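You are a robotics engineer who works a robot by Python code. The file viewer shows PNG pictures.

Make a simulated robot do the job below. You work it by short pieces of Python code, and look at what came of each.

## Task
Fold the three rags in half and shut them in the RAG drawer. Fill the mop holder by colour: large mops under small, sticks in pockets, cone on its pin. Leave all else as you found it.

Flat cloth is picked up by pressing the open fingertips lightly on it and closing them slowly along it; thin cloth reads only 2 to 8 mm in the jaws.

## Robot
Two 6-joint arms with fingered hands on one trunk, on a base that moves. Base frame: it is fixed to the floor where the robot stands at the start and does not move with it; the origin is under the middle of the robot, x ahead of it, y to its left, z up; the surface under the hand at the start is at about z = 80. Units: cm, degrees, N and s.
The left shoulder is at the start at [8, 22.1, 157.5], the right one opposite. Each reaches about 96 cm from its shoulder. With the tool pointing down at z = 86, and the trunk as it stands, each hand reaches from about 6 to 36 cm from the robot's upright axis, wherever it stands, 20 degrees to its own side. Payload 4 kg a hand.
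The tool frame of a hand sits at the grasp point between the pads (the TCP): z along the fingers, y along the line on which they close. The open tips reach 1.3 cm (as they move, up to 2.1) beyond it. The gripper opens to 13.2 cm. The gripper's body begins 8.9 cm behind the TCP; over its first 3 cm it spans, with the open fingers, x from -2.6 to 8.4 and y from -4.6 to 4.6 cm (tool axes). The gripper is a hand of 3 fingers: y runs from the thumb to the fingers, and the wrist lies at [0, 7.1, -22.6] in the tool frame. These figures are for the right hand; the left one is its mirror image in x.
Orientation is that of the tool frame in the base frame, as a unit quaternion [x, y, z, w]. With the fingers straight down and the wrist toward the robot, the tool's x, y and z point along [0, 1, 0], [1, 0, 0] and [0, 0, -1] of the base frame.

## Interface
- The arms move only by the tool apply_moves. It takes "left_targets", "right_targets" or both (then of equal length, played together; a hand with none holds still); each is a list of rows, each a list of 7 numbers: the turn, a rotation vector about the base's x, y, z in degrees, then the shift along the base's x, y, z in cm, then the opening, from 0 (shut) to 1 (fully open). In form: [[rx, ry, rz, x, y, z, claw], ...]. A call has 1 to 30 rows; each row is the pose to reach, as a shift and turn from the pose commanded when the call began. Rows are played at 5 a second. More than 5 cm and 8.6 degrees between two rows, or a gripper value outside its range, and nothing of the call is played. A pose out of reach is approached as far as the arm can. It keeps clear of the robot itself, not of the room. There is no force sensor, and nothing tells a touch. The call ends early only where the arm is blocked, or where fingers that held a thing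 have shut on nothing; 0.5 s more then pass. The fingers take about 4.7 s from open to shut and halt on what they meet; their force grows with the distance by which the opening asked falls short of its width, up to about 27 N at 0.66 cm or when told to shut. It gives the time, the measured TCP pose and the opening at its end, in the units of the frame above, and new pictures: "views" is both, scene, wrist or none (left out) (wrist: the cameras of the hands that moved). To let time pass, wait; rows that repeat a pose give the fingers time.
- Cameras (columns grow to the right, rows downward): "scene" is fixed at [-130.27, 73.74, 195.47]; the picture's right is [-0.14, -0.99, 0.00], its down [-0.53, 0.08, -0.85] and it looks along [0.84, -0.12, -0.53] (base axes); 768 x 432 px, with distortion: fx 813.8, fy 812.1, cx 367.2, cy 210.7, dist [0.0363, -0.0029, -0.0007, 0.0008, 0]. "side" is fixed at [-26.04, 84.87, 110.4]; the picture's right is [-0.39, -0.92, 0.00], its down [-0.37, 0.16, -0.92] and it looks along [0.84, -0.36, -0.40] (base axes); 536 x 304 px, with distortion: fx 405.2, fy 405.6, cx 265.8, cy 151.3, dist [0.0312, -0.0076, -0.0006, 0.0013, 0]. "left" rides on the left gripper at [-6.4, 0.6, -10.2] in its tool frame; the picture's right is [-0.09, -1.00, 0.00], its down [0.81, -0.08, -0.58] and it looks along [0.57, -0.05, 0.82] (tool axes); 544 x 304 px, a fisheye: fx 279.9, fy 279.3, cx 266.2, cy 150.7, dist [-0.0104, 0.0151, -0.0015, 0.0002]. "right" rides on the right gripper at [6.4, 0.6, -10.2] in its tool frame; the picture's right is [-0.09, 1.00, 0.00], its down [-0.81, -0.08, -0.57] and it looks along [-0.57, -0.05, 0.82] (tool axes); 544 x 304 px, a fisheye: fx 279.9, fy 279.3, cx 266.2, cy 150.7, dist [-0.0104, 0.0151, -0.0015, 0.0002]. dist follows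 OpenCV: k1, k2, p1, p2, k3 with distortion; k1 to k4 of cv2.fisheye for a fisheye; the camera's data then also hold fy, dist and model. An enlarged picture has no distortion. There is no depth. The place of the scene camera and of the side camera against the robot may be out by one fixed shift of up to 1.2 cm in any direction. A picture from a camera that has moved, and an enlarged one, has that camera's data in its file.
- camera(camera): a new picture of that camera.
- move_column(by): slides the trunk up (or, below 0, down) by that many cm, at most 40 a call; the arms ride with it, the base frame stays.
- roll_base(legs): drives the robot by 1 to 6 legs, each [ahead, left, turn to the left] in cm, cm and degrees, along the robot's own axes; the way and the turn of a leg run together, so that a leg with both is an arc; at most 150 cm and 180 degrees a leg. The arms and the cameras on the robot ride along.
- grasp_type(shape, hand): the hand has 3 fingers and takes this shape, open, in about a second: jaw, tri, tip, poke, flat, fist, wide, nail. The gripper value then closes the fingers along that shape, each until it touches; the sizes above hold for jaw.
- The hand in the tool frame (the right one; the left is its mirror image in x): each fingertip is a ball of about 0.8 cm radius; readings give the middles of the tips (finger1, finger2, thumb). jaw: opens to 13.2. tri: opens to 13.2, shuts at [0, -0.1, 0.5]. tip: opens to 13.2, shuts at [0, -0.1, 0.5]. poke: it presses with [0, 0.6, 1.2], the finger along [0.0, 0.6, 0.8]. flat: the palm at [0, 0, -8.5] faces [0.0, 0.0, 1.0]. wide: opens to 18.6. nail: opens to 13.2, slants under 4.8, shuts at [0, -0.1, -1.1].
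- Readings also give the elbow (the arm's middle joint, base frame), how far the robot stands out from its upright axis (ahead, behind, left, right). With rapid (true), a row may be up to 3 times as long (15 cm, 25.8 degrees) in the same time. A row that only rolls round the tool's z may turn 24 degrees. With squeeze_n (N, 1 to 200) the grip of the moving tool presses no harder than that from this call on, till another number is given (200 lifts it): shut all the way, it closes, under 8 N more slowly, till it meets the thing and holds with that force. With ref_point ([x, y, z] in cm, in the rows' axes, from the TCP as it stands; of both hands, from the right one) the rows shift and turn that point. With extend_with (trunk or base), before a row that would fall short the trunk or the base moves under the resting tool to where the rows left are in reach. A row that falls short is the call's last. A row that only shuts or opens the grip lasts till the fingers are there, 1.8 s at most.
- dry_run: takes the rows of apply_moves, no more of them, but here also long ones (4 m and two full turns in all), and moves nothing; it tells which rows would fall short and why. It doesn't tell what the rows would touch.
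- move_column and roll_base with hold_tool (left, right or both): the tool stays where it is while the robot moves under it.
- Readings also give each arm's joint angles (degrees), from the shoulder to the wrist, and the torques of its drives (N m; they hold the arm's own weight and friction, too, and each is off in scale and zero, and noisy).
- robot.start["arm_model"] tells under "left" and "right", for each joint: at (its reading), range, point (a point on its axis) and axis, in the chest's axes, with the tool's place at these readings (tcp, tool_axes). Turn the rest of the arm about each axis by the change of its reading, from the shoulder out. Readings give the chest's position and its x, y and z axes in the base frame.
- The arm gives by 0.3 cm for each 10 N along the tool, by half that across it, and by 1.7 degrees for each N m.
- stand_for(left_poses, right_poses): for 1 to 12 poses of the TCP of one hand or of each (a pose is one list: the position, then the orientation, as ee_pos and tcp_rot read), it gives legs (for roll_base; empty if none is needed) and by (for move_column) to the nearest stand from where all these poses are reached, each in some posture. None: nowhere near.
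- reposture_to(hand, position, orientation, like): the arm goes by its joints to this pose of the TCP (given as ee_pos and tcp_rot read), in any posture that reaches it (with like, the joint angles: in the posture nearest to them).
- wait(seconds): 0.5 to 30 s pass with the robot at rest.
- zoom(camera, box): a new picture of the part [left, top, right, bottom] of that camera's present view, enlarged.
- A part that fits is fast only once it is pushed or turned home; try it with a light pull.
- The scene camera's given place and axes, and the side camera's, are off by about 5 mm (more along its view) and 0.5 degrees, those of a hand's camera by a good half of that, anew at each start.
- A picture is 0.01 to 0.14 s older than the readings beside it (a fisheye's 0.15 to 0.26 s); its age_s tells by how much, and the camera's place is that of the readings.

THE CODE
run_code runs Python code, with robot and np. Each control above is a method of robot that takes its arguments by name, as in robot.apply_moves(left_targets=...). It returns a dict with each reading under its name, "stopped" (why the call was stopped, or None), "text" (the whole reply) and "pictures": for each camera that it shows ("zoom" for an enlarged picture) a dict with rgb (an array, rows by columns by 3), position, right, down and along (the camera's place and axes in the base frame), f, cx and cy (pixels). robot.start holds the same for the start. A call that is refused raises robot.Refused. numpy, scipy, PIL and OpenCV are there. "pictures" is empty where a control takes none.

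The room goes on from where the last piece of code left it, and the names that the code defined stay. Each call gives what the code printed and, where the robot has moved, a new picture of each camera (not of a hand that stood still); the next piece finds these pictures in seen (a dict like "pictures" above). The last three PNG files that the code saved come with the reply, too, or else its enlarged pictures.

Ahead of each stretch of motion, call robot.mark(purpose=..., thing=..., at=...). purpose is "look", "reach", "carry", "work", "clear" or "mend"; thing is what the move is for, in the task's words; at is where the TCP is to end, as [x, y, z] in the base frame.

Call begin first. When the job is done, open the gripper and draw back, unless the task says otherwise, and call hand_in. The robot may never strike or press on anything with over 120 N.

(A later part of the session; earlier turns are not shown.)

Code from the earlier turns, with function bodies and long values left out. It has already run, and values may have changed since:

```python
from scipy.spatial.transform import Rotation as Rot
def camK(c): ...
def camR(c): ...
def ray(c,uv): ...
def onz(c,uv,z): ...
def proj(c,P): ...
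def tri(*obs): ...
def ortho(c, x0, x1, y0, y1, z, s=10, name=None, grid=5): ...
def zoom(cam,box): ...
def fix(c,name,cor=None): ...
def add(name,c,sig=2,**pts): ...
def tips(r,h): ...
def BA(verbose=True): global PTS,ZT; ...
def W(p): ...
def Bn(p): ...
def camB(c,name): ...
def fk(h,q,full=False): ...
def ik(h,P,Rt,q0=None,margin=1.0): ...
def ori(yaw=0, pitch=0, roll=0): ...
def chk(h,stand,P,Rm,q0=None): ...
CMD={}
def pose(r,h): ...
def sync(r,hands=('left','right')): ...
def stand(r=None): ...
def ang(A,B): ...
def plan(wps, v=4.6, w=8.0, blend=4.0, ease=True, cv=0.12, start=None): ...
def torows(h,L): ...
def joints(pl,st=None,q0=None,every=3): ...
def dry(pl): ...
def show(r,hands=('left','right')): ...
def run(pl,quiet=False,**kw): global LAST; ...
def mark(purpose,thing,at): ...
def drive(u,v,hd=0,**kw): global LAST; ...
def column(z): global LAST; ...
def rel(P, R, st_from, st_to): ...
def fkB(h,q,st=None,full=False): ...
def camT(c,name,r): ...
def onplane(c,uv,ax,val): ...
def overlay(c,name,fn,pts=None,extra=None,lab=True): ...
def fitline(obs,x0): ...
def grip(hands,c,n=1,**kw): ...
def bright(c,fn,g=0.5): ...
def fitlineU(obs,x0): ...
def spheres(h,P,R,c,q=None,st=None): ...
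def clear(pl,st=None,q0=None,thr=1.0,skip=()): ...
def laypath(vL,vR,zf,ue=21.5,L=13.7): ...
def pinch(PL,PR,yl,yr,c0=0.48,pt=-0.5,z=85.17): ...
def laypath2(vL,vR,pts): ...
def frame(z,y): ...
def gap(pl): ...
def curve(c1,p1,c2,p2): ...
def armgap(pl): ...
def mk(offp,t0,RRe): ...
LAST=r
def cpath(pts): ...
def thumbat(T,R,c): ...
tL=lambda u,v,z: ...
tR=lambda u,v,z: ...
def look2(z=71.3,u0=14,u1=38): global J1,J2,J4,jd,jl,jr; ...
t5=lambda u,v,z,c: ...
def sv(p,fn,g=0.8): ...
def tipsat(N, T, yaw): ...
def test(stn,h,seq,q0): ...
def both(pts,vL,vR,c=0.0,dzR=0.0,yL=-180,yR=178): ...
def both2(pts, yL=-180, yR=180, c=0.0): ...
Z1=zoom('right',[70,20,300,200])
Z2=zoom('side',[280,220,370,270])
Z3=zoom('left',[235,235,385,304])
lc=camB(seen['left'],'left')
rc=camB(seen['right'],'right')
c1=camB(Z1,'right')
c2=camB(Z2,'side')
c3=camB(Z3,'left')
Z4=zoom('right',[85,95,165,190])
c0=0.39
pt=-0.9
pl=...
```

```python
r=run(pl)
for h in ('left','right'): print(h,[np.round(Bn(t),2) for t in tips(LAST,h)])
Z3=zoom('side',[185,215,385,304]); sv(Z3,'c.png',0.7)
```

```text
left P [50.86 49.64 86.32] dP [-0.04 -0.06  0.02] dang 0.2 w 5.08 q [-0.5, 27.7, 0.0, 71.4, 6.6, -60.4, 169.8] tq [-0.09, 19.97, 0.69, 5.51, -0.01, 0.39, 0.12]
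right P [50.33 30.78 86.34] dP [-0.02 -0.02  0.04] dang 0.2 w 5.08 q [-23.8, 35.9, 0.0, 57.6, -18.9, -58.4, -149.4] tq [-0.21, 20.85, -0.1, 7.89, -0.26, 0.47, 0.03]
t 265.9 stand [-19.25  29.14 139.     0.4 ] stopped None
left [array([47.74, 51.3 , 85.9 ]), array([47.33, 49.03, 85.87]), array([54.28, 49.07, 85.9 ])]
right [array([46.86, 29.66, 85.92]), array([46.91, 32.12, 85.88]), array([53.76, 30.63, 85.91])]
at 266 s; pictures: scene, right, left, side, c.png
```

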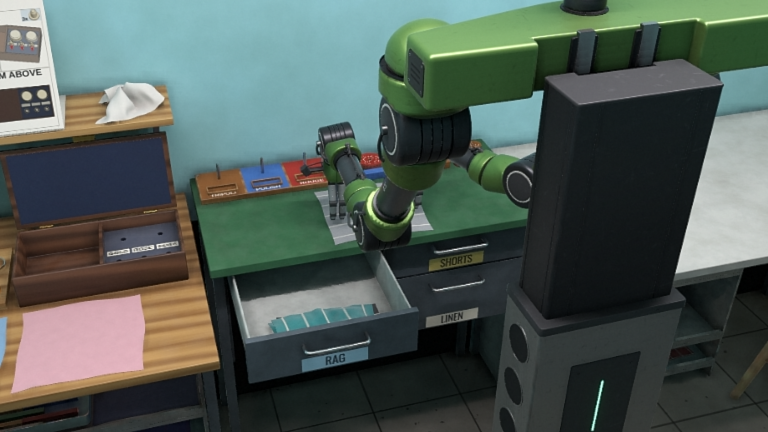

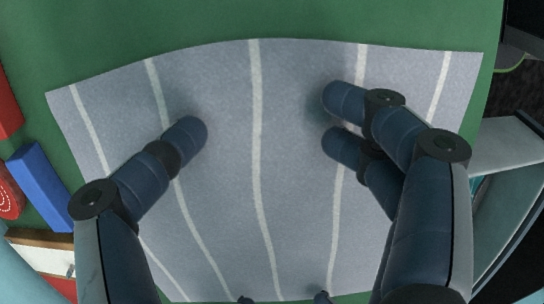

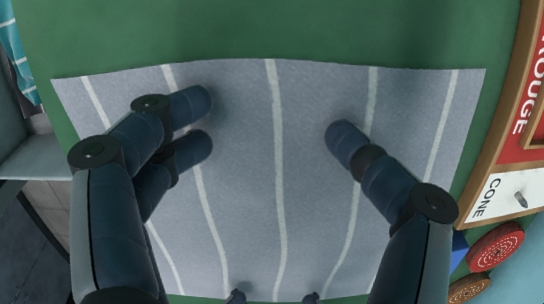

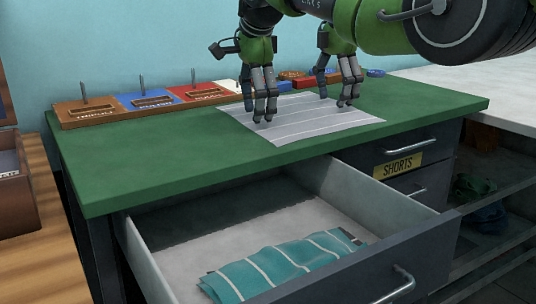

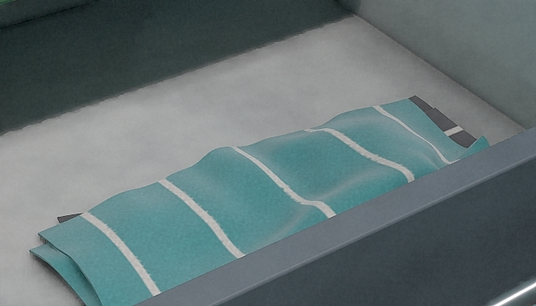

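```python
lc=camB(seen['left'],'left'); rc=camB(seen['right'],'right')
for nm,uv in [('nl',(51,79)),('fl',(486,69)),('mid edge',(269,59)),('mid',(278,135)),('mid2',(280,200))]: print(nm,np.round(onz(lc,uv,84.15),2))
for nm,uv in [('nr',(483,53)),('fr',(45,92)),('mid edge',(253,39)),('mid',(257,115)),('mid2',(256,180))]: print(nm,np.round(onz(rc,uv,84.15),2))
M7=zoom('right',[0,70,110,304]); sv(M7,'a.png'); M8=zoom('left',[430,130,544,304]); sv(M8,'b.png')
```

```text
nl [38.41 53.11 84.15]
fl [63.29 52.15 84.15]
mid edge [51.1  52.38 84.15]
mid [51.3  48.22 84.15]
mid2 [51.22 43.35 84.15]
nr [38.09 28.27 84.15]
fr [62.66 27.37 84.15]
mid edge [50.4  27.19 84.15]
mid [50.75 30.97 84.15]
mid2 [51.4  35.14 84.15]
at 266 s; pictures: a.png, b.png
```

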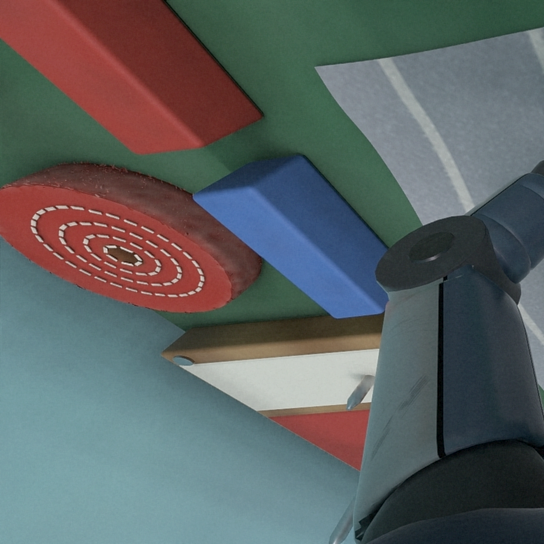

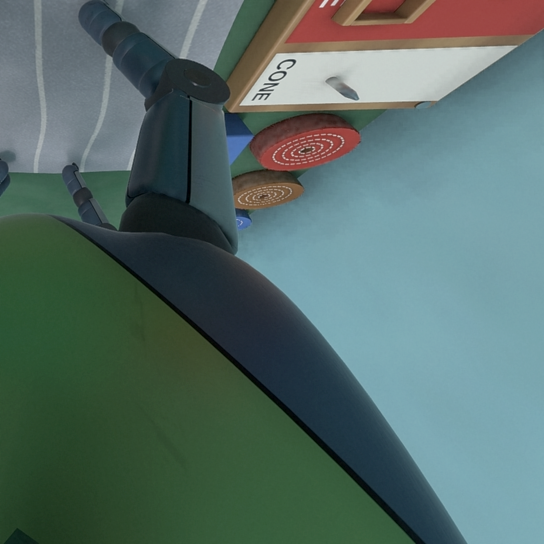

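```python
pl=pinch((51.2,49.4),(50.7,30.6),170.5,178,c0=0.39,pt=-0.9,z=85.11)
mark('reach','grey rag',[51.2,49.4,85.1])
r=run(pl)
for h in ('left','right'): print(h,[np.round(Bn(t),2) for t in tips(LAST,h)])
Z1=zoom('left',[60,10,500,300]); Z2=zoom('right',[40,10,480,300]); Z3=zoom('side',[200,70,400,160])
sv(Z1,'a.png'); sv(Z2,'b.png'); sv(Z3,'c.png')
```

```text
left P [51.17 49.37 85.18] dP [-0.03 -0.03  0.07] dang 0.2 w 0.92 q [-0.7, 28.3, 0.0, 68.5, 6.5, -58.1, 169.8] tq [0.7, 19.54, 0.77, 5.45, 0.01, 0.49, 0.05]
right P [50.73 30.61 85.28] dP [0.03 0.01 0.17] dang 0.2 w 0.94 q [-23.4, 37.0, 0.0, 54.0, -19.0, -56.0, -148.8] tq [0.31, 18.83, -0.05, 6.59, -0.26, 0.18, -0.06]
t 272.7 stand [-19.25  29.14 139.     0.4 ] stopped None
left [array([50.77, 50.66, 84.96]), array([50.3 , 48.29, 84.97]), array([51.82, 49.27, 85.16])]
right [array([50.  , 29.4 , 84.93]), array([50.09, 31.88, 84.92]), array([51.23, 30.6 , 85.24])]
at 273 s; pictures: scene, right, left, side, a.png, b.png, c.png
```

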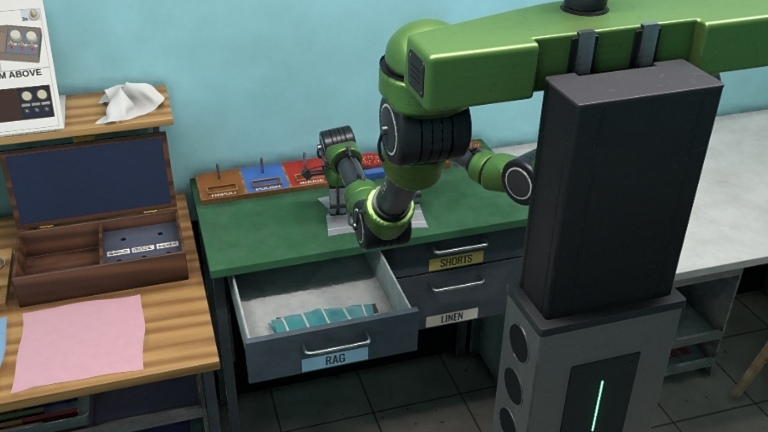

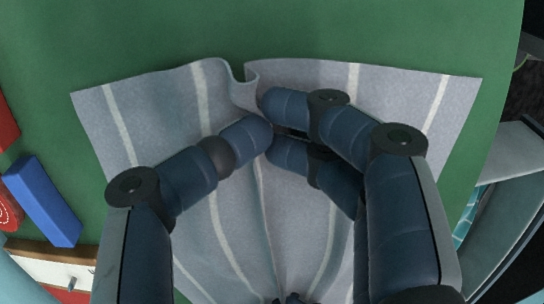

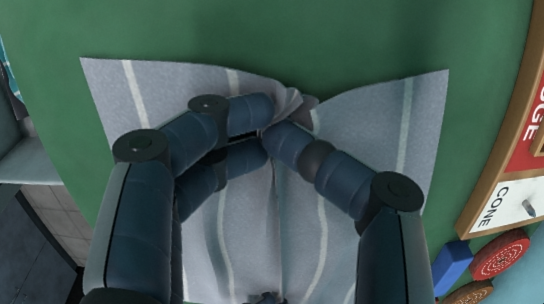

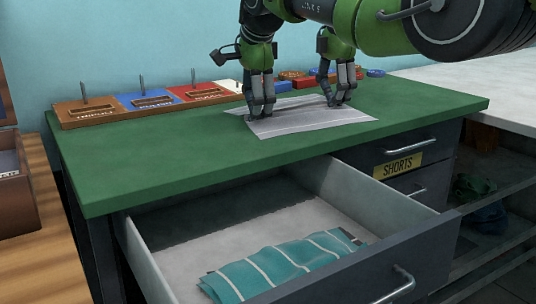

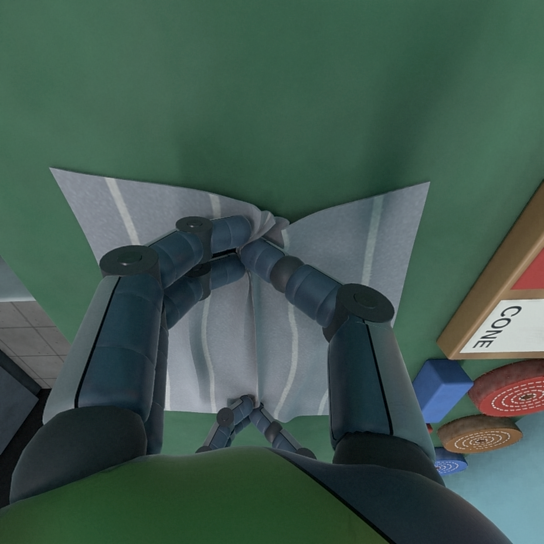

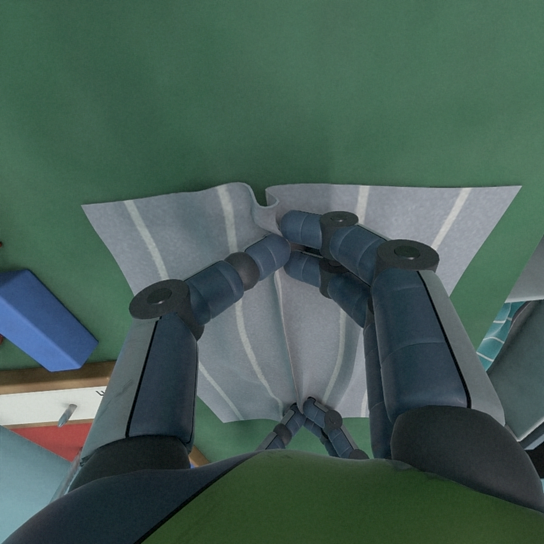

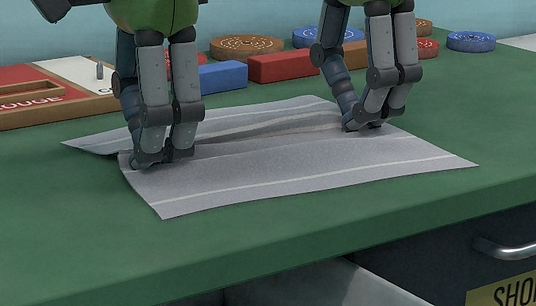

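```python
lc=camB(seen['left'],'left'); rc=camB(seen['right'],'right')
for nm,uv in [('nl',(79,57)),('fl',(449,69))]: print(nm,np.round(onz(lc,uv,84.15),2))
for nm,uv in [('nr',(483,78)),('fr',(70,93))]: print(nm,np.round(onz(rc,uv,84.15),2))
mark('carry','grey rag',[31,68.3,97])
pl=plan({'left':[(np.array([50.9,49.2,89.5]),ori(170.5,pt),0.0,1.1)],'right':[(np.array([50.5,30.8,89.5]),ori(178,pt),0.0,1.1)]})
r=run(pl)
Z1=zoom('left',[190,50,350,220]); Z2=zoom('right',[190,40,350,220]); Z3=zoom('side',[200,60,400,160])
sv(Z1,'a.png'); sv(Z2,'b.png'); sv(Z3,'c.png')
```

```text
nl [42.35 53.88 84.15]
fl [60.01 52.08 84.15]
nr [39.11 29.2  84.15]
fr [60.16 27.43 84.15]
left P [50.91 49.2  89.53] dP [ 0.01 -0.    0.03] dang 0.2 w 0.9 q [-0.9, 28.3, 0.0, 75.8, 5.9, -65.3, 170.9] tq [0.73, 19.58, 0.98, 5.76, 0.08, 0.43, -0.01]
right P [50.52 30.79 89.5 ] dP [ 0.02 -0.01 -0.  ] dang 0.1 w 0.69 q [-23.6, 36.4, 0.0, 62.2, -17.8, -63.3, -151.3] tq [-0.15, 22.01, -0.17, 7.37, -0.2, 0.38, -0.02]
t 274.4 stand [-19.25  29.14 139.     0.4 ] stopped None
at 275 s; pictures: scene, right, left, side, a.png, b.png, c.png
```

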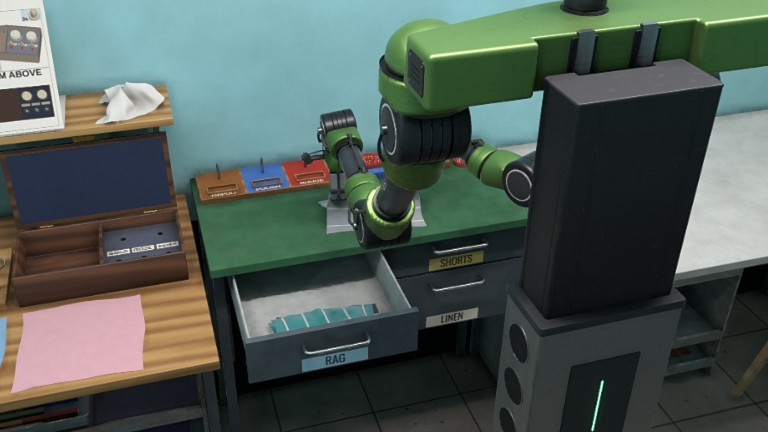

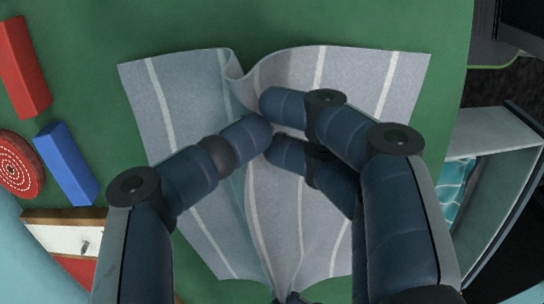

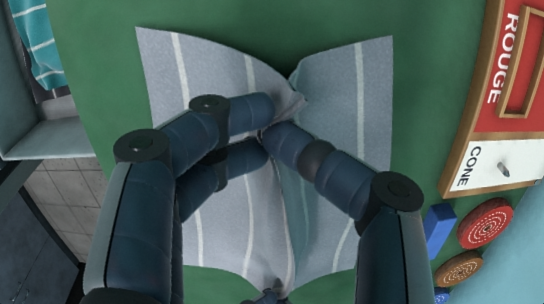

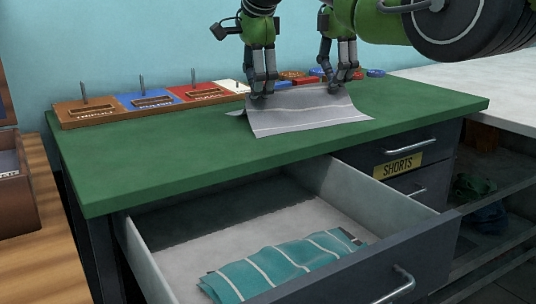

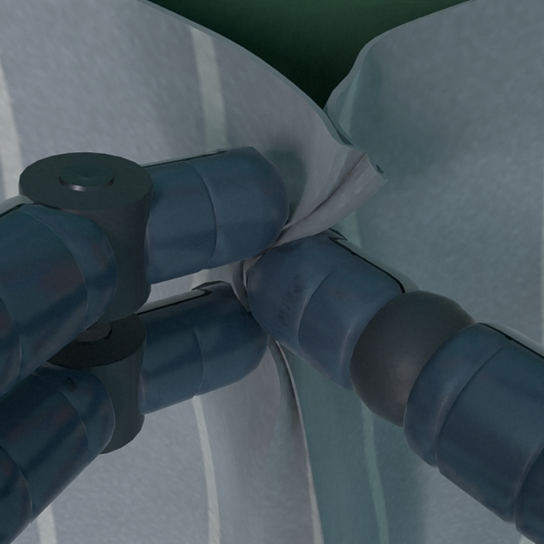

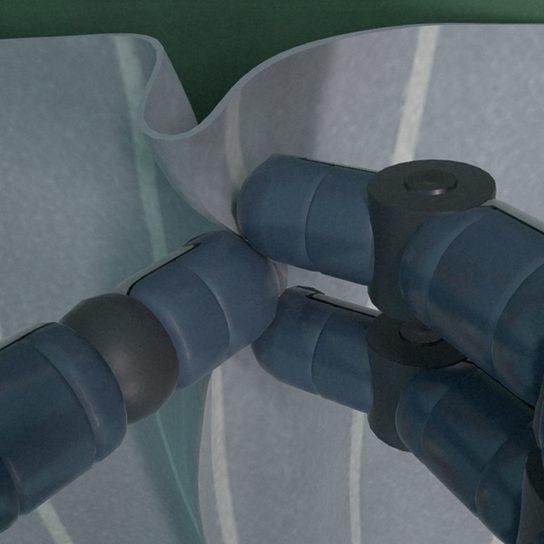

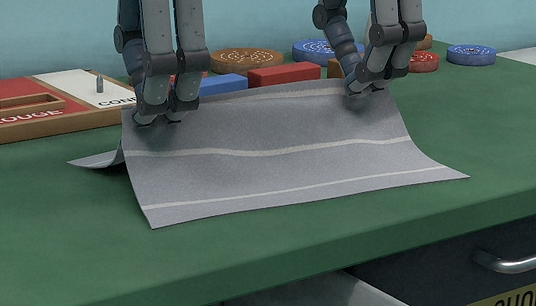

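```python
pl=plan({'left':[(np.array([49.5,50.0,98.0]),ori(169,0),0.0,2.2),(np.array([41.0,59.0,100.5]),ori(173,2),0.0,2.4),(np.array([30.0,68.5,96.5]),ori(179,3),0.0,2.4)],
         'right':[(np.array([49.2,31.7,98.0]),ori(178,0),0.0,2.2),(np.array([40.9,40.7,100.5]),ori(179,2),0.0,2.4),(np.array([30.0,50.2,96.5]),ori(180,3),0.0,2.4)]})
clear(pl,thr=1.0); joints(pl); d_=dry(pl)
```

```text
left near: {}
right near: {}
left 17 rows maxerr 0.00 maxstep 4 min [ -1.   5.  76.   6. -87. 157.] max [ 27.  29. 120.  19. -66. 171.] end [ 27.   5. 120.  19. -86. 157.]
right 17 rows maxerr 0.00 maxstep 4 min [ -52.   29.   64.  -33.  -86. -153.] max [ -23.   36.   87.  -18.  -65. -133.] end [ -52.   29.   85.  -33.  -86. -133.]
every row is in reach
left fingertips at the last pose, as now bent (base frame): [[18.0, 73.5, 96.3], [18.4, 71.1, 96.3], [19.4, 72.5, 96.6]]
right fingertips at the last pose, as now bent (base frame): [[21.2, 53.0, 96.2], [20.9, 55.4, 96.2], [22.2, 54.4, 96.6]]
at 275 s; pictures: scene, side
```

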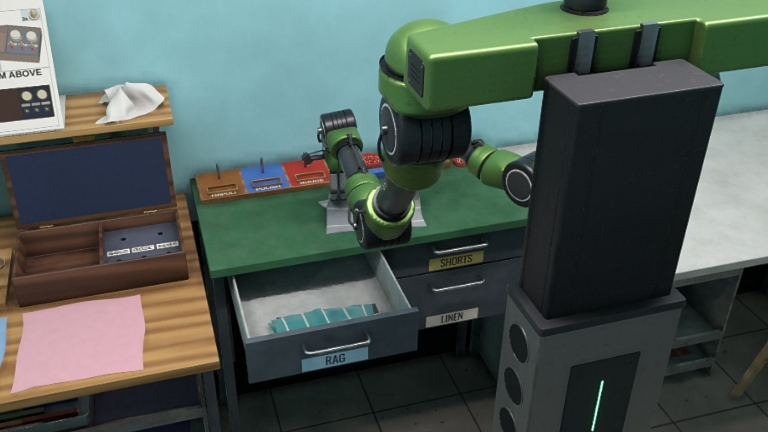

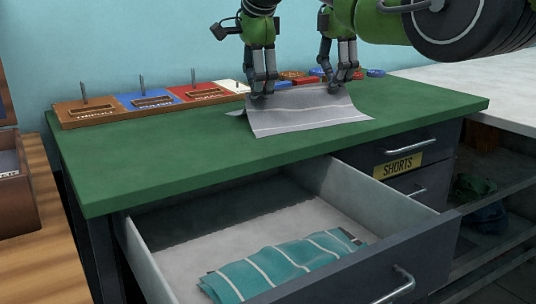

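```python
pl=plan({'left':[(np.array([49.5,50.0,98.0]),ori(169,0),0.0,2.2),(np.array([41.0,59.0,100.5]),ori(172,2),0.0,2.4),(np.array([30.0,68.5,96.5]),ori(174,3),0.0,2.4)],
         'right':[(np.array([49.2,31.7,98.0]),ori(178,0),0.0,2.2),(np.array([40.9,40.7,100.5]),ori(179,2),0.0,2.4),(np.array([30.0,50.2,96.5]),ori(180,3),0.0,2.4)]})
r=run(pl)
Z3=zoom('side',[160,50,380,215]); sv(Z3,'c.png')
```

```text
left P [29.97 68.5  96.55] dP [-0.03  0.    0.05] dang 0.3 w 0.87 q [28.6, 5.6, 0.0, 120.0, 22.6, -88.2, 151.9] tq [0.4, 11.13, 0.83, 5.03, 0.15, 0.42, 0.0]
right P [30.02 50.21 96.54] dP [0.02 0.01 0.04] dang 0.2 w 0.67 q [-52.7, 28.9, 0.0, 85.7, -33.0, -85.8, -133.5] tq [0.38, 19.35, -0.1, 6.98, -0.32, 0.27, -0.07]
t 278.7 stand [-19.25  29.14 139.     0.4 ] stopped None
at 279 s; pictures: scene, right, left, side, c.png
```

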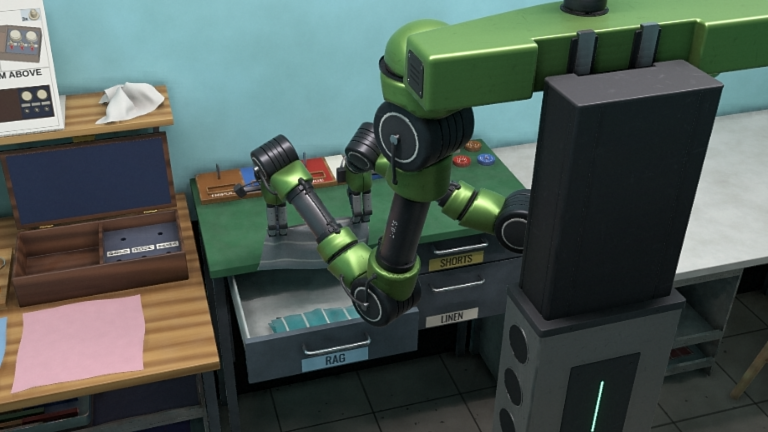

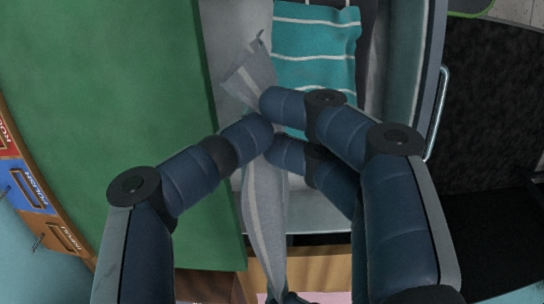

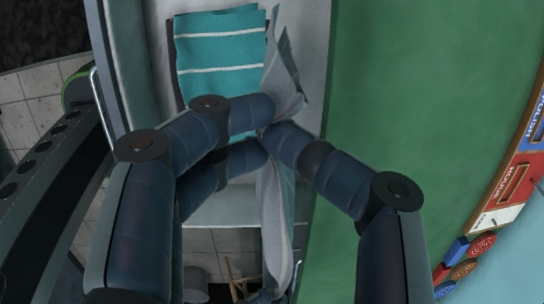

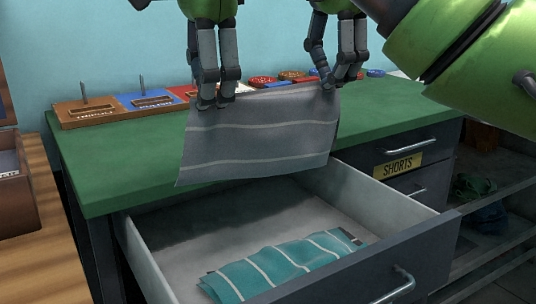

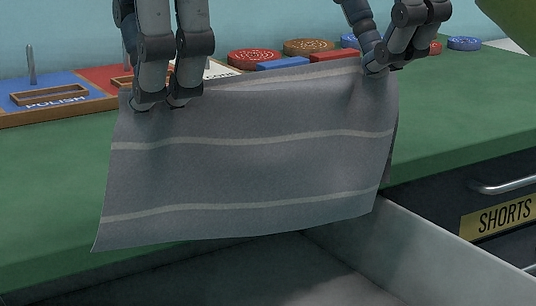

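```python
sd_=camB(seen['side'],'side'); lc=camB(seen['left'],'left'); rc=camB(seen['right'],'right')
print('near L',tri((sd_,(175,187)),(lc,(278,3))))
print('near R',tri((sd_,(326,165)),(rc,(256,37))),tri((sd_,(326,165)),(rc,(264,30))))
print('far R',tri((sd_,(333,150)),(rc,(264,30))))
Z1=zoom('right',[205,10,305,110]); sv(Z1,'a.png'); Z2=zoom('left',[235,0,335,125]); sv(Z2,'b.png')
```

```text
near L (array([31.37, 73.1 , 85.7 ]), [0.03, 0.03])
near R (array([31.32, 48.83, 82.58]), [0.21, 0.21]) (array([30.92, 48.59, 82.54]), [0.25, 0.25])
far R (array([30.56, 47.97, 85.14]), [0.03, 0.03])
at 281 s; pictures: a.png, b.png
```

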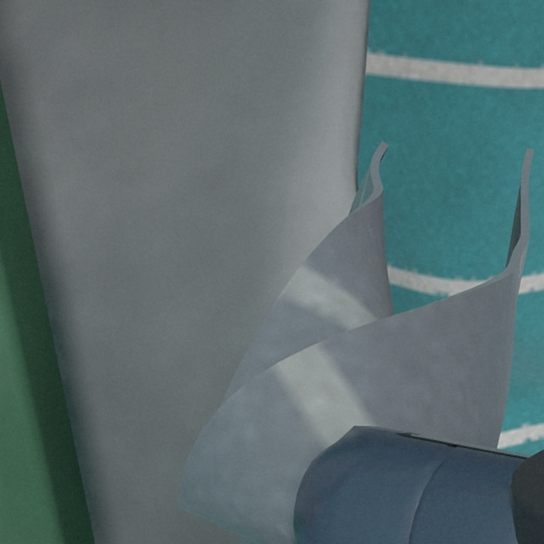

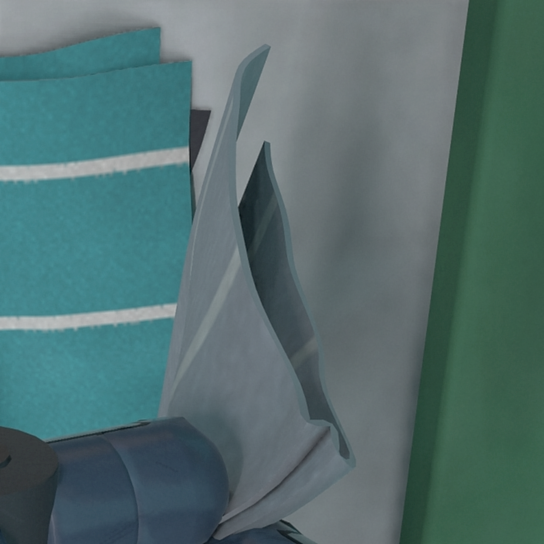

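```python
def both3(pts,c=0.0,dv=18.3,yL=175,yR=180):
    return {'left':[(np.array([u_,v_,zl]),ori(yL,p_),c,s_) for u_,v_,zl,zr,p_,s_ in pts],'right':[(np.array([u_,v_-dv,zr]),ori(yR,p_),c,s_) for u_,v_,zl,zr,p_,s_ in pts]}
mark('carry','grey rag',[21.4,68.2,75.2])
pl=plan(both3([(30.3,68.2,89.0,89.8,7,2.4),(31.8,68.2,82.8,84.0,13,1.8),(29.8,68.2,80.0,81.0,13,1.6),(26,68.2,77.0,77.5,9,1.6),(21.4,68.2,75.1,75.2,2,1.4)]),blend=2.0)
clear(pl,thr=1.5); joints(pl); dry(pl)
```

```text
left near: {('k2', 'dfront'): (1.3, 17)}
right near: {('k2', 'dfront'): (1.4, 17)}
left 18 rows maxerr 0.00 maxstep 5 min [ 28. -11. 100.  23. -85. 131.] max [ 35.   4. 118.  35. -53. 151.] end [ 35. -11. 101.  30. -59. 131.]
right 18 rows maxerr 0.00 maxstep 3 min [ -60.   19.   65.  -48.  -84. -132.] max [ -52.   28.   85.  -34.  -63. -109.] end [ -60.   19.   65.  -39.  -66. -109.]
every row is in reach
left fingertips at the last pose, as now bent (base frame): [[9.7, 71.9, 74.9], [9.7, 69.5, 74.9], [10.9, 70.8, 75.2]]
right fingertips at the last pose, as now bent (base frame): [[12.7, 51.3, 74.9], [12.5, 53.7, 74.9], [13.6, 52.7, 75.3]]
at 283 s; pictures: scene, side
```

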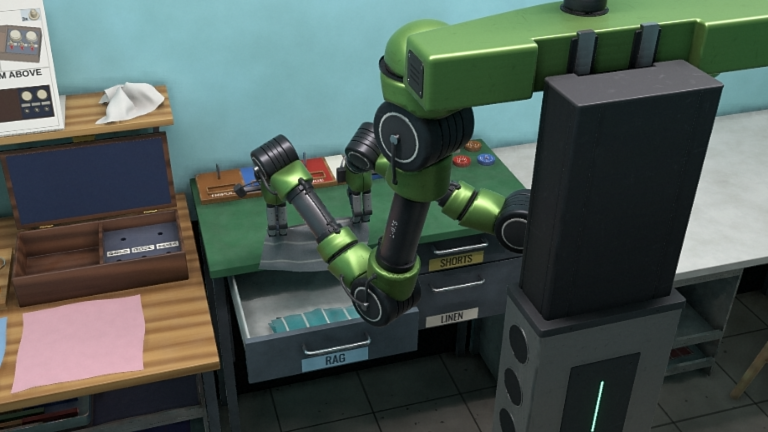

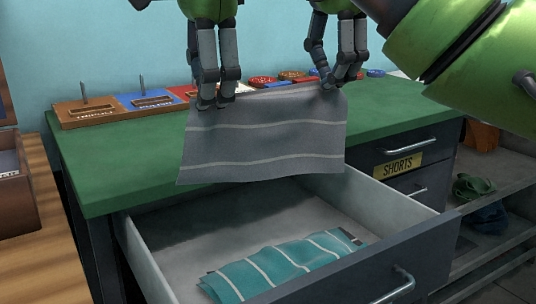

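```python
r=run(pl)
look2()
```

```text
left P [21.35 68.2  75.11] dP [-0.05  0.    0.01] dang 0.2 w 0.87 q [35.5, -11.7, 0.0, 101.3, 30.4, -59.1, 130.4] tq [-0.07, 6.47, 0.45, 5.15, 0.29, 0.22, 0.07]
right P [21.37 49.92 75.21] dP [-0.03  0.02  0.01] dang 0.1 w 0.6 q [-60.1, 19.0, 0.0, 65.2, -39.4, -66.1, -109.2] tq [0.21, 15.62, -0.04, 7.52, -0.33, 0.19, 0.02]
t 288.7 stand [-19.25  29.14 139.     0.4 ] stopped None
at 289 s; pictures: scene, right, left, side, a.png, b.png, c.png
```

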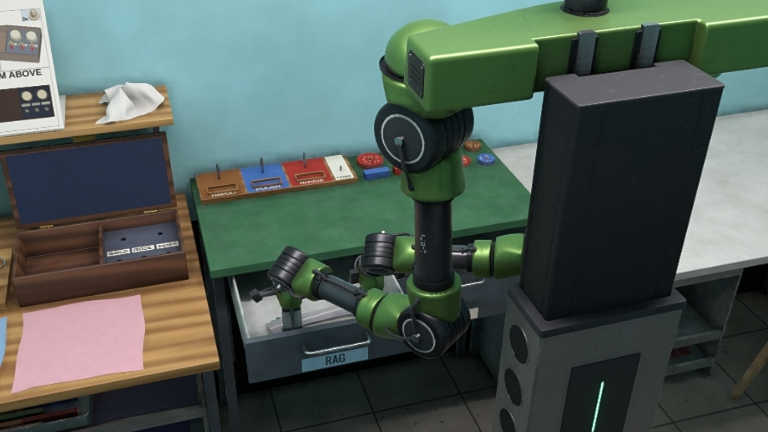

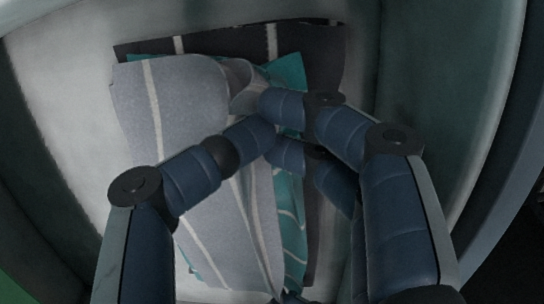

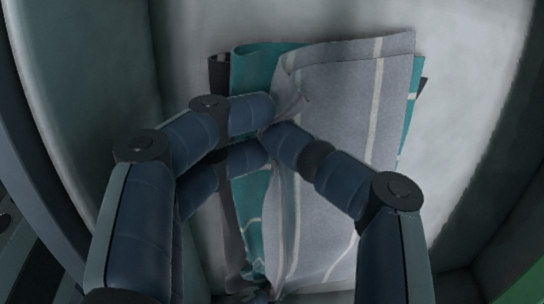

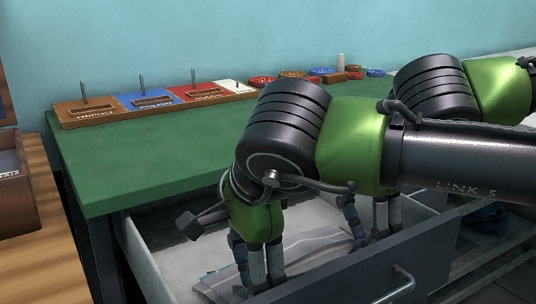

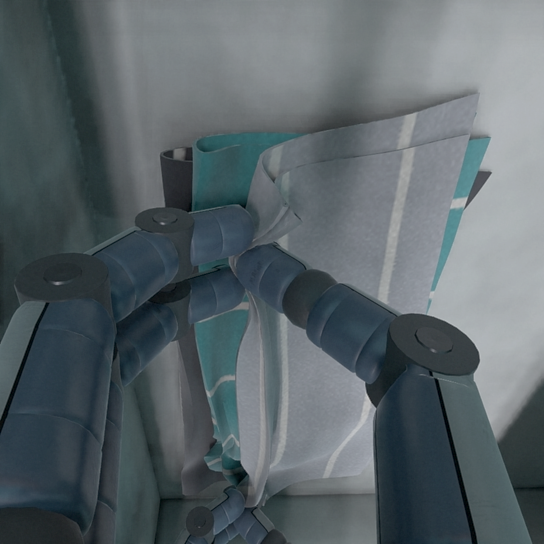

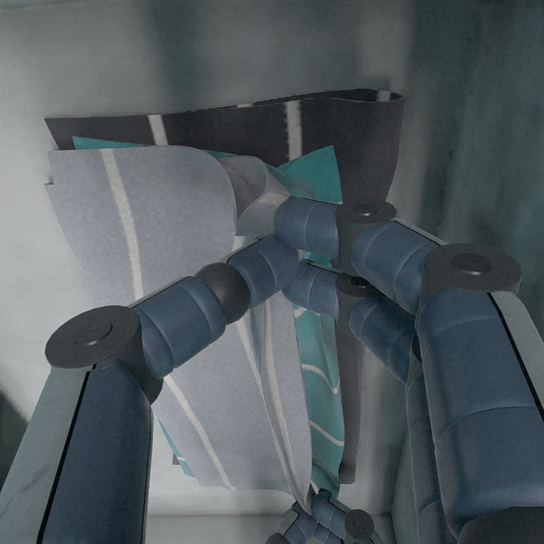

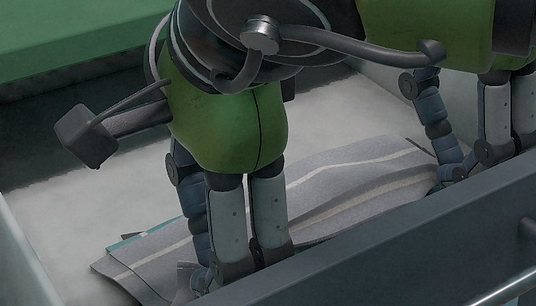

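```python
mark('clear','grey rag',[20.7,68.2,75.5])
pl=plan(both3([(20.9,68.2,75.4,75.5,-4,0.25)],c=0.25,yL=177),cv=0.06)
clear(pl,thr=1.5)
r=run(pl)
look2()
```

```text
left near: {('k2', 'dfront'): (0.6, 5)}
right near: {('k2', 'dfront'): (0.6, 5)}
left P [20.88 68.21 75.4 ] dP [-0.02  0.01 -0.  ] dang 0.2 w 3.1 q [33.1, -9.7, 0.0, 101.2, 23.0, -63.2, 138.5] tq [0.15, 7.03, 0.66, 5.25, 0.18, 0.33, 0.1]
right P [20.9  49.88 75.49] dP [ 0.   -0.02 -0.01] dang 0.4 w 3.29 q [-58.3, 20.3, 0.0, 65.0, -33.0, -68.0, -113.5] tq [-0.27, 16.8, -0.11, 7.23, -0.35, 0.14, 0.0]
t 290.7 stand [-19.25  29.14 139.     0.4 ] stopped None
at 291 s; pictures: scene, right, left, side, a.png, b.png, c.png
```

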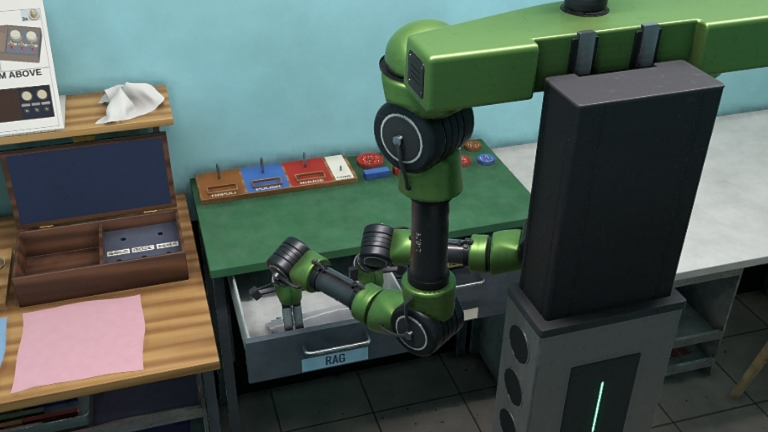

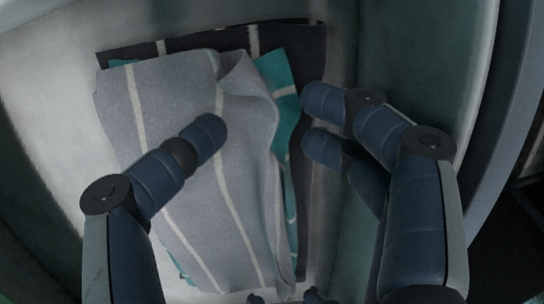

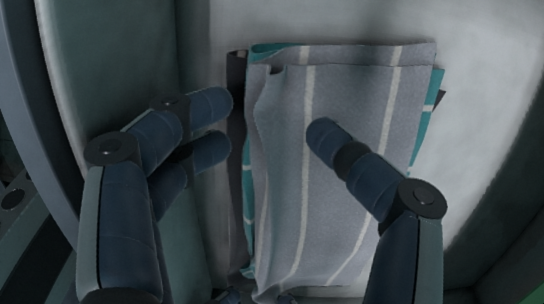

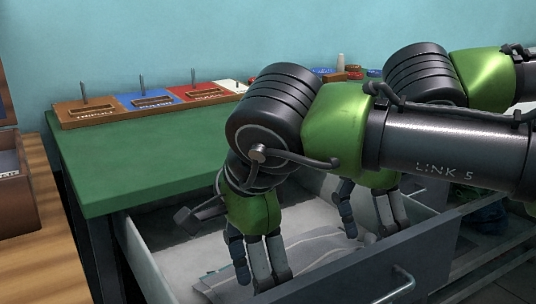

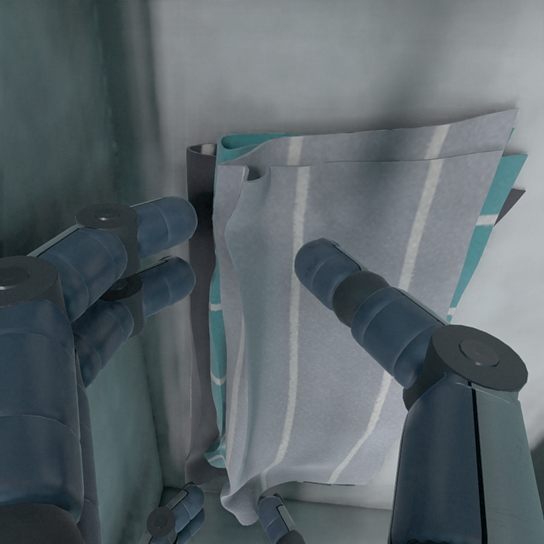

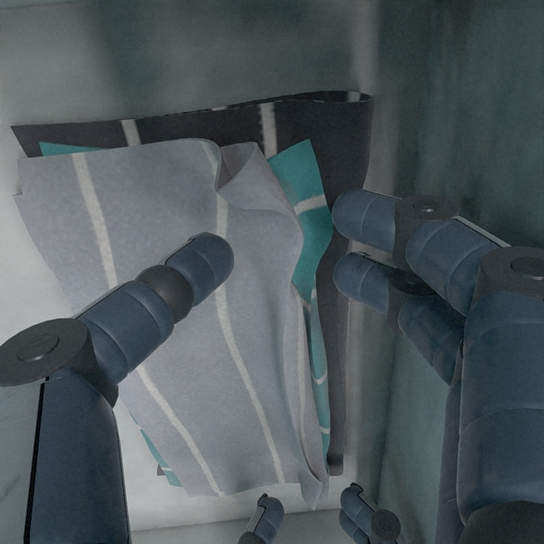

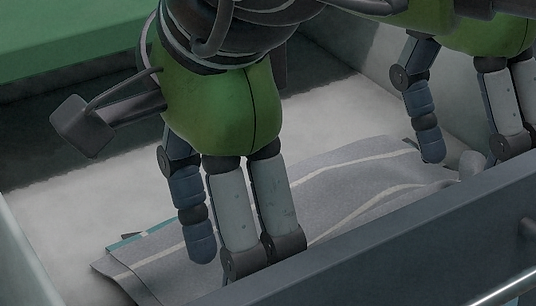

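```python
def RM(R): return R.as_matrix() if hasattr(R,'as_matrix') else np.array(R)
print(type(ori(0,0)),np.round(RM(ori(205,60)),2))
for sp in spheres('right',np.zeros(3),ori(0,0),0.3): print(sp)
```

```text
<class 'numpy.ndarray'> [[ 0.21 -0.45  0.87]
 [-0.91 -0.42  0.  ]
 [ 0.37 -0.78 -0.5 ]]
('tip', array([ 2.78, -1.2 , -0.5 ]), 0.8)
('k1', array([ 3.77, -1.2 ,  2.1 ]), 1.0)
('k2', array([ 4.61, -1.2 ,  4.9 ]), 1.25)
('root', array([ 3.5, -1.2,  8. ]), 1.2)
('tip', array([ 2.78,  1.2 , -0.5 ]), 0.8)
('k1', array([3.77, 1.2 , 2.1 ]), 1.0)
('k2', array([4.61, 1.2 , 4.9 ]), 1.25)
('root', array([3.5, 1.2, 8. ]), 1.2)
('tip', array([-2.93,  0.  , -0.4 ]), 0.8)
('k1', array([-3.79,  0.  ,  1.9 ]), 0.95)
('k2', array([-5.01,  0.  ,  4.9 ]), 1.35)
('root', array([-3.5,  0. ,  8. ]), 1.2)
('body', array([ 1.3,  0. , 11.5]), 3.4)
('body', array([-1.3,  0. , 11.5]), 3.4)
('cam', array([ 0.6,  6.6, 10.8]), 2.1)
('box', array([ 0. , -4.5, 12. ]), 1.9)
('flange', array([ 2.6,  0. , 17.3]), 4.2)
('wrist', array([ 7.1,  0. , 22.6]), 6.0)
at 291 s; pictures: none, as the robot has not moved
```

```python
def aim(az,pitch,yaw=180,roll=0): return Rot.from_euler('z',az,degrees=True).as_matrix()@ori(yaw,pitch,roll)
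def hold(h): return (CMD[h][0].copy(),CMD[h][1].copy(),CMD[h][2])
pl=plan({'left':[(np.array([23.0,69.0,84.0]),ori(178,0),0.25,3.0),(np.array([23.0,71.0,93.0]),ori(180,2),0.25,3.0),(np.array([22.0,73.0,101.0]),ori(180,4),0.25,3.0),(np.array([22.0,73.0,103.0]),ori(180,4),0.25,3.0)],
         'right':[(np.array([21.5,49.8,83.5]),aim(8,2),0.2,3.0),(np.array([15.0,48.5,88.0]),aim(20,14),0.08,3.4),(np.array([8.0,47.0,84.0]),aim(32,30),0.0,3.4),(np.array([9.5,48.0,75.5]),aim(35,40),0.0,2.6)]},blend=3.0)
clear(pl,thr=2.0); joints(pl); print(armgap(pl)); dry(pl)
```

```text
left near: {('k1', 'dfront'): (1.8, 0), ('k2', 'dfront'): (1.0, 0)}
right near: {('k1', 'dfront'): (1.6, 0), ('k2', 'dfront'): (0.8, 0)}
left 14 rows maxerr 0.00 maxstep 5 min [  32.   -9.  103.   23. -101.  140.] max [ 41.   5. 133.  28. -64. 153.] end [  41.    5.  133.   28. -101.  153.]
right 14 rows maxerr 0.00 maxstep 9 min [ -82.  -11.   69.  -91.  -73. -129.] max [-58.  19. 106. -33. -46. -77.] end [-82.  -9.  83. -91. -46. -77.]
[5.0, 5.2, 5.3, 5.0, 5.0, 4.7, 2.7, 1.4, 3.0, 5.0, 6.7, 8.7, 10.2, 10.9]
every row is in reach
left fingertips at the last pose, as now bent (base frame): [[7.6, 76.4, 102.3], [8.0, 74.0, 102.3], [12.8, 76.0, 102.7]]
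right fingertips at the last pose, as now bent (base frame): [[1.5, 46.9, 73.6], [-0.2, 48.6, 73.6], [3.4, 50.4, 76.9]]
at 291 s; pictures: scene, side
```

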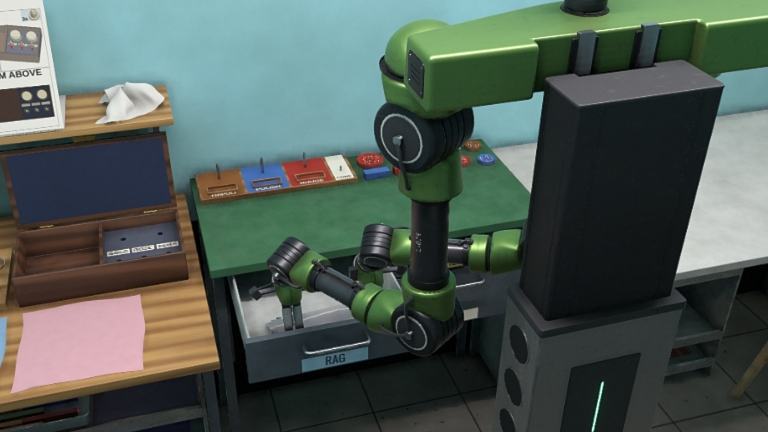

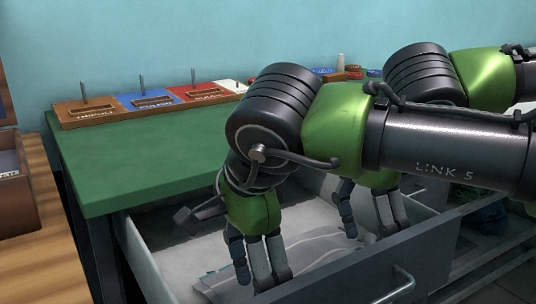

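```python
mark('clear','rags',[21,48,88])
pl=plan({'left':[(np.array([23.0,69.5,84.0]),ori(178,0),0.25,3.0),(np.array([25.0,76.0,98.0]),ori(180,2),0.25,4.0)],
         'right':[(np.array([21.8,49.8,82.0]),aim(6,2),0.22,2.6),(np.array([19.0,48.0,88.5]),aim(16,8),0.14,2.6)]},blend=3.0)
clear(pl,thr=2.0); joints(pl); print(armgap(pl))
r=run(pl)
Z1=zoom('right',[150,0,330,260]); Z2=zoom('left',[140,60,330,260]); Z3=zoom('side',[185,215,385,304])
sv(Z1,'a.png',0.7); sv(Z2,'b.png',0.7); sv(Z3,'c.png',0.7)
```

```text
left near: {('k1', 'dfront'): (1.8, 0), ('k2', 'dfront'): (1.0, 0)}
right near: {('k1', 'dfront'): (1.7, 0), ('k2', 'dfront'): (0.7, 0)}
left 11 rows maxerr 0.00 maxstep 4 min [ 33.  -9. 103.  23. -93. 140.] max [ 40.   7. 121.  26. -64. 149.] end [ 40.   7. 121.  26. -93. 149.]
right 11 rows maxerr 0.00 maxstep 5 min [ -62.    9.   68.  -34.  -74. -135.] max [ -58.   19.  100.  -33.  -69. -115.] end [ -62.    9.  100.  -34.  -74. -135.]
[5.0, 5.3, 5.3, 5.3, 5.6, 6.3, 6.8, 7.2, 7.2, 6.9, 6.9]
left P [25.   76.02 98.05] dP [-0.    0.02  0.05] dang 0.4 w 3.13 q [41.2, 7.0, 0.0, 121.3, 26.3, -93.7, 148.4] tq [0.85, 12.16, 0.56, 4.8, 0.34, 0.36, 0.07]
right P [19.   48.06 88.54] dP [0.   0.06 0.04] dang 0.1 w 1.82 q [-62.0, 9.0, 0.0, 99.8, -33.9, -74.0, -134.7] tq [-0.46, 12.82, -0.02, 7.63, -0.44, 0.3, -0.05]
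t 293.4 stand [-19.25  29.14 139.     0.4 ] stopped None
at 293 s; pictures: scene, right, left, side, a.png, b.png, c.png
```

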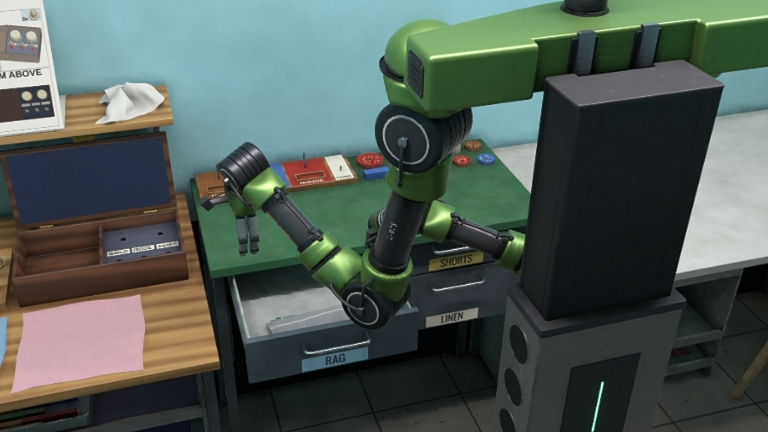

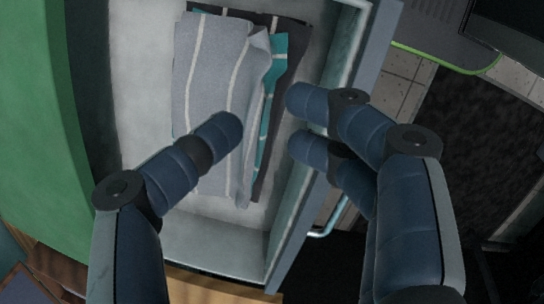

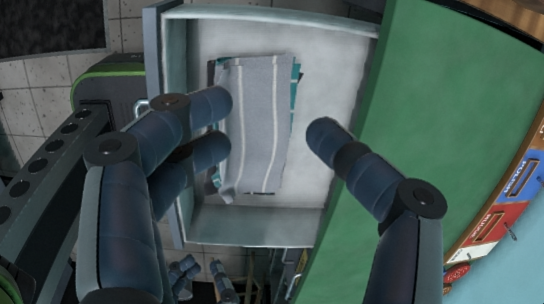

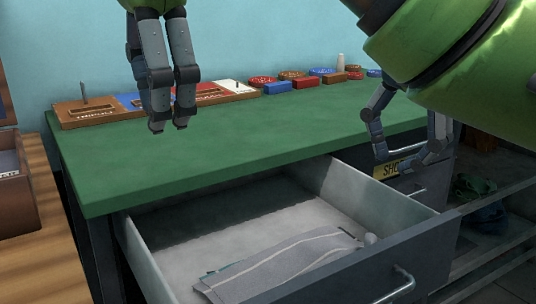

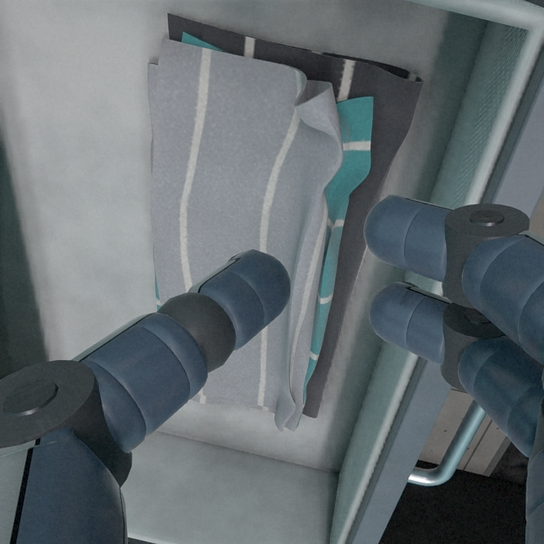

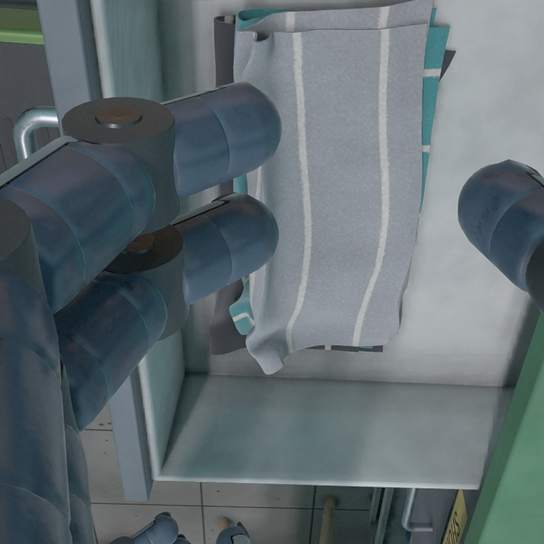

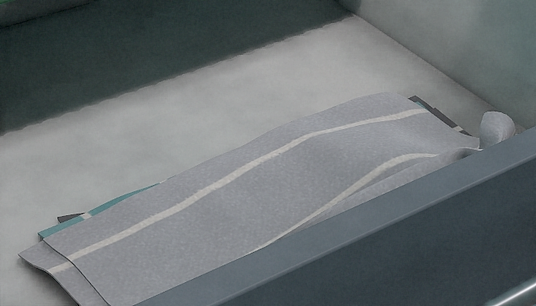

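```python
c1=camB(Z1,'right'); c2=camB(Z2,'left'); c3=camB(Z3,'side')
print('upper R',tri((c1,(165,39)),(c2,(400,333))))
print('upper L',tri((c2,(426,24)),(c3,(46,271))))
print('fold L',tri((c1,(296,430)),(c2,(238,30))))
print('fold R top',tri((c1,(343,157)),(c2,(270,374))),tri((c1,(300,122)),(c2,(283,366)),(c3,(484,113))))
for uv in [(149,64)]: print('lower R',np.round(onz(c1,uv,70.8),2))
for uv in [(333,82),(330,200),(320,280),(305,380)]: print(uv,[np.round(onz(c1,uv,z_),1) for z_ in (73,74,75)])
for uv in [(235,75),(245,250),(250,320)]: print(uv,[np.round(onz(c2,uv,z_),1) for z_ in (73,74,75)])
for uv in [(433,2),(422,150),(415,260)]: print(uv,[np.round(onz(c2,uv,z_),1) for z_ in (71,72)])
ortho(c2,14,36,43,77,73,16,'a.png')
```

```text
upper R (array([31.06, 47.23, 69.98]), [0.4, 0.4])
upper L (array([30.23, 70.85, 68.93]), [0.24, 0.24])
fold L (array([19.66, 70.84, 73.24]), [0.13, 0.13])
fold R top (array([20.93, 48.89, 76.43]), [0.96, 0.96]) (array([22.4 , 48.21, 74.98]), [0.19, 0.3, 0.19])
lower R [31.18 48.46 70.8 ]
(333, 82) [array([21.3, 46.8, 73. ]), array([21.2, 46.6, 74. ]), array([21.1, 46.4, 75. ])]
(330, 200) [array([20.4, 52.5, 73. ]), array([20.3, 52.1, 74. ]), array([20.3, 51.7, 75. ])]
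(320, 280) [array([20. , 57.6, 73. ]), array([20., 57., 74.]), array([19.9, 56.3, 75. ])]
(305, 380) [array([19.7, 65.9, 73. ]), array([19.6, 64.9, 74. ]), array([19.6, 63.9, 75. ])]
(235, 75) [array([19.6, 68.3, 73. ]), array([19.7, 68.7, 74. ]), array([19.8, 69.1, 75. ])]
(245, 250) [array([19.9, 56.5, 73. ]), array([20.1, 57.2, 74. ]), array([20.2, 58. , 75. ])]
(250, 320) [array([20.2, 50.5, 73. ]), array([20.3, 51.4, 74. ]), array([20.4, 52.3, 75. ])]
(433, 2) [array([30.1, 72.4, 71. ]), array([29.9, 72.7, 72. ])]
(422, 150) [array([30.8, 63.4, 71. ]), array([30.6, 64. , 72. ])]
(415, 260) [array([31.5, 54.9, 71. ]), array([31.3, 55.6, 72. ])]
at 293 s; pictures: a.png
```

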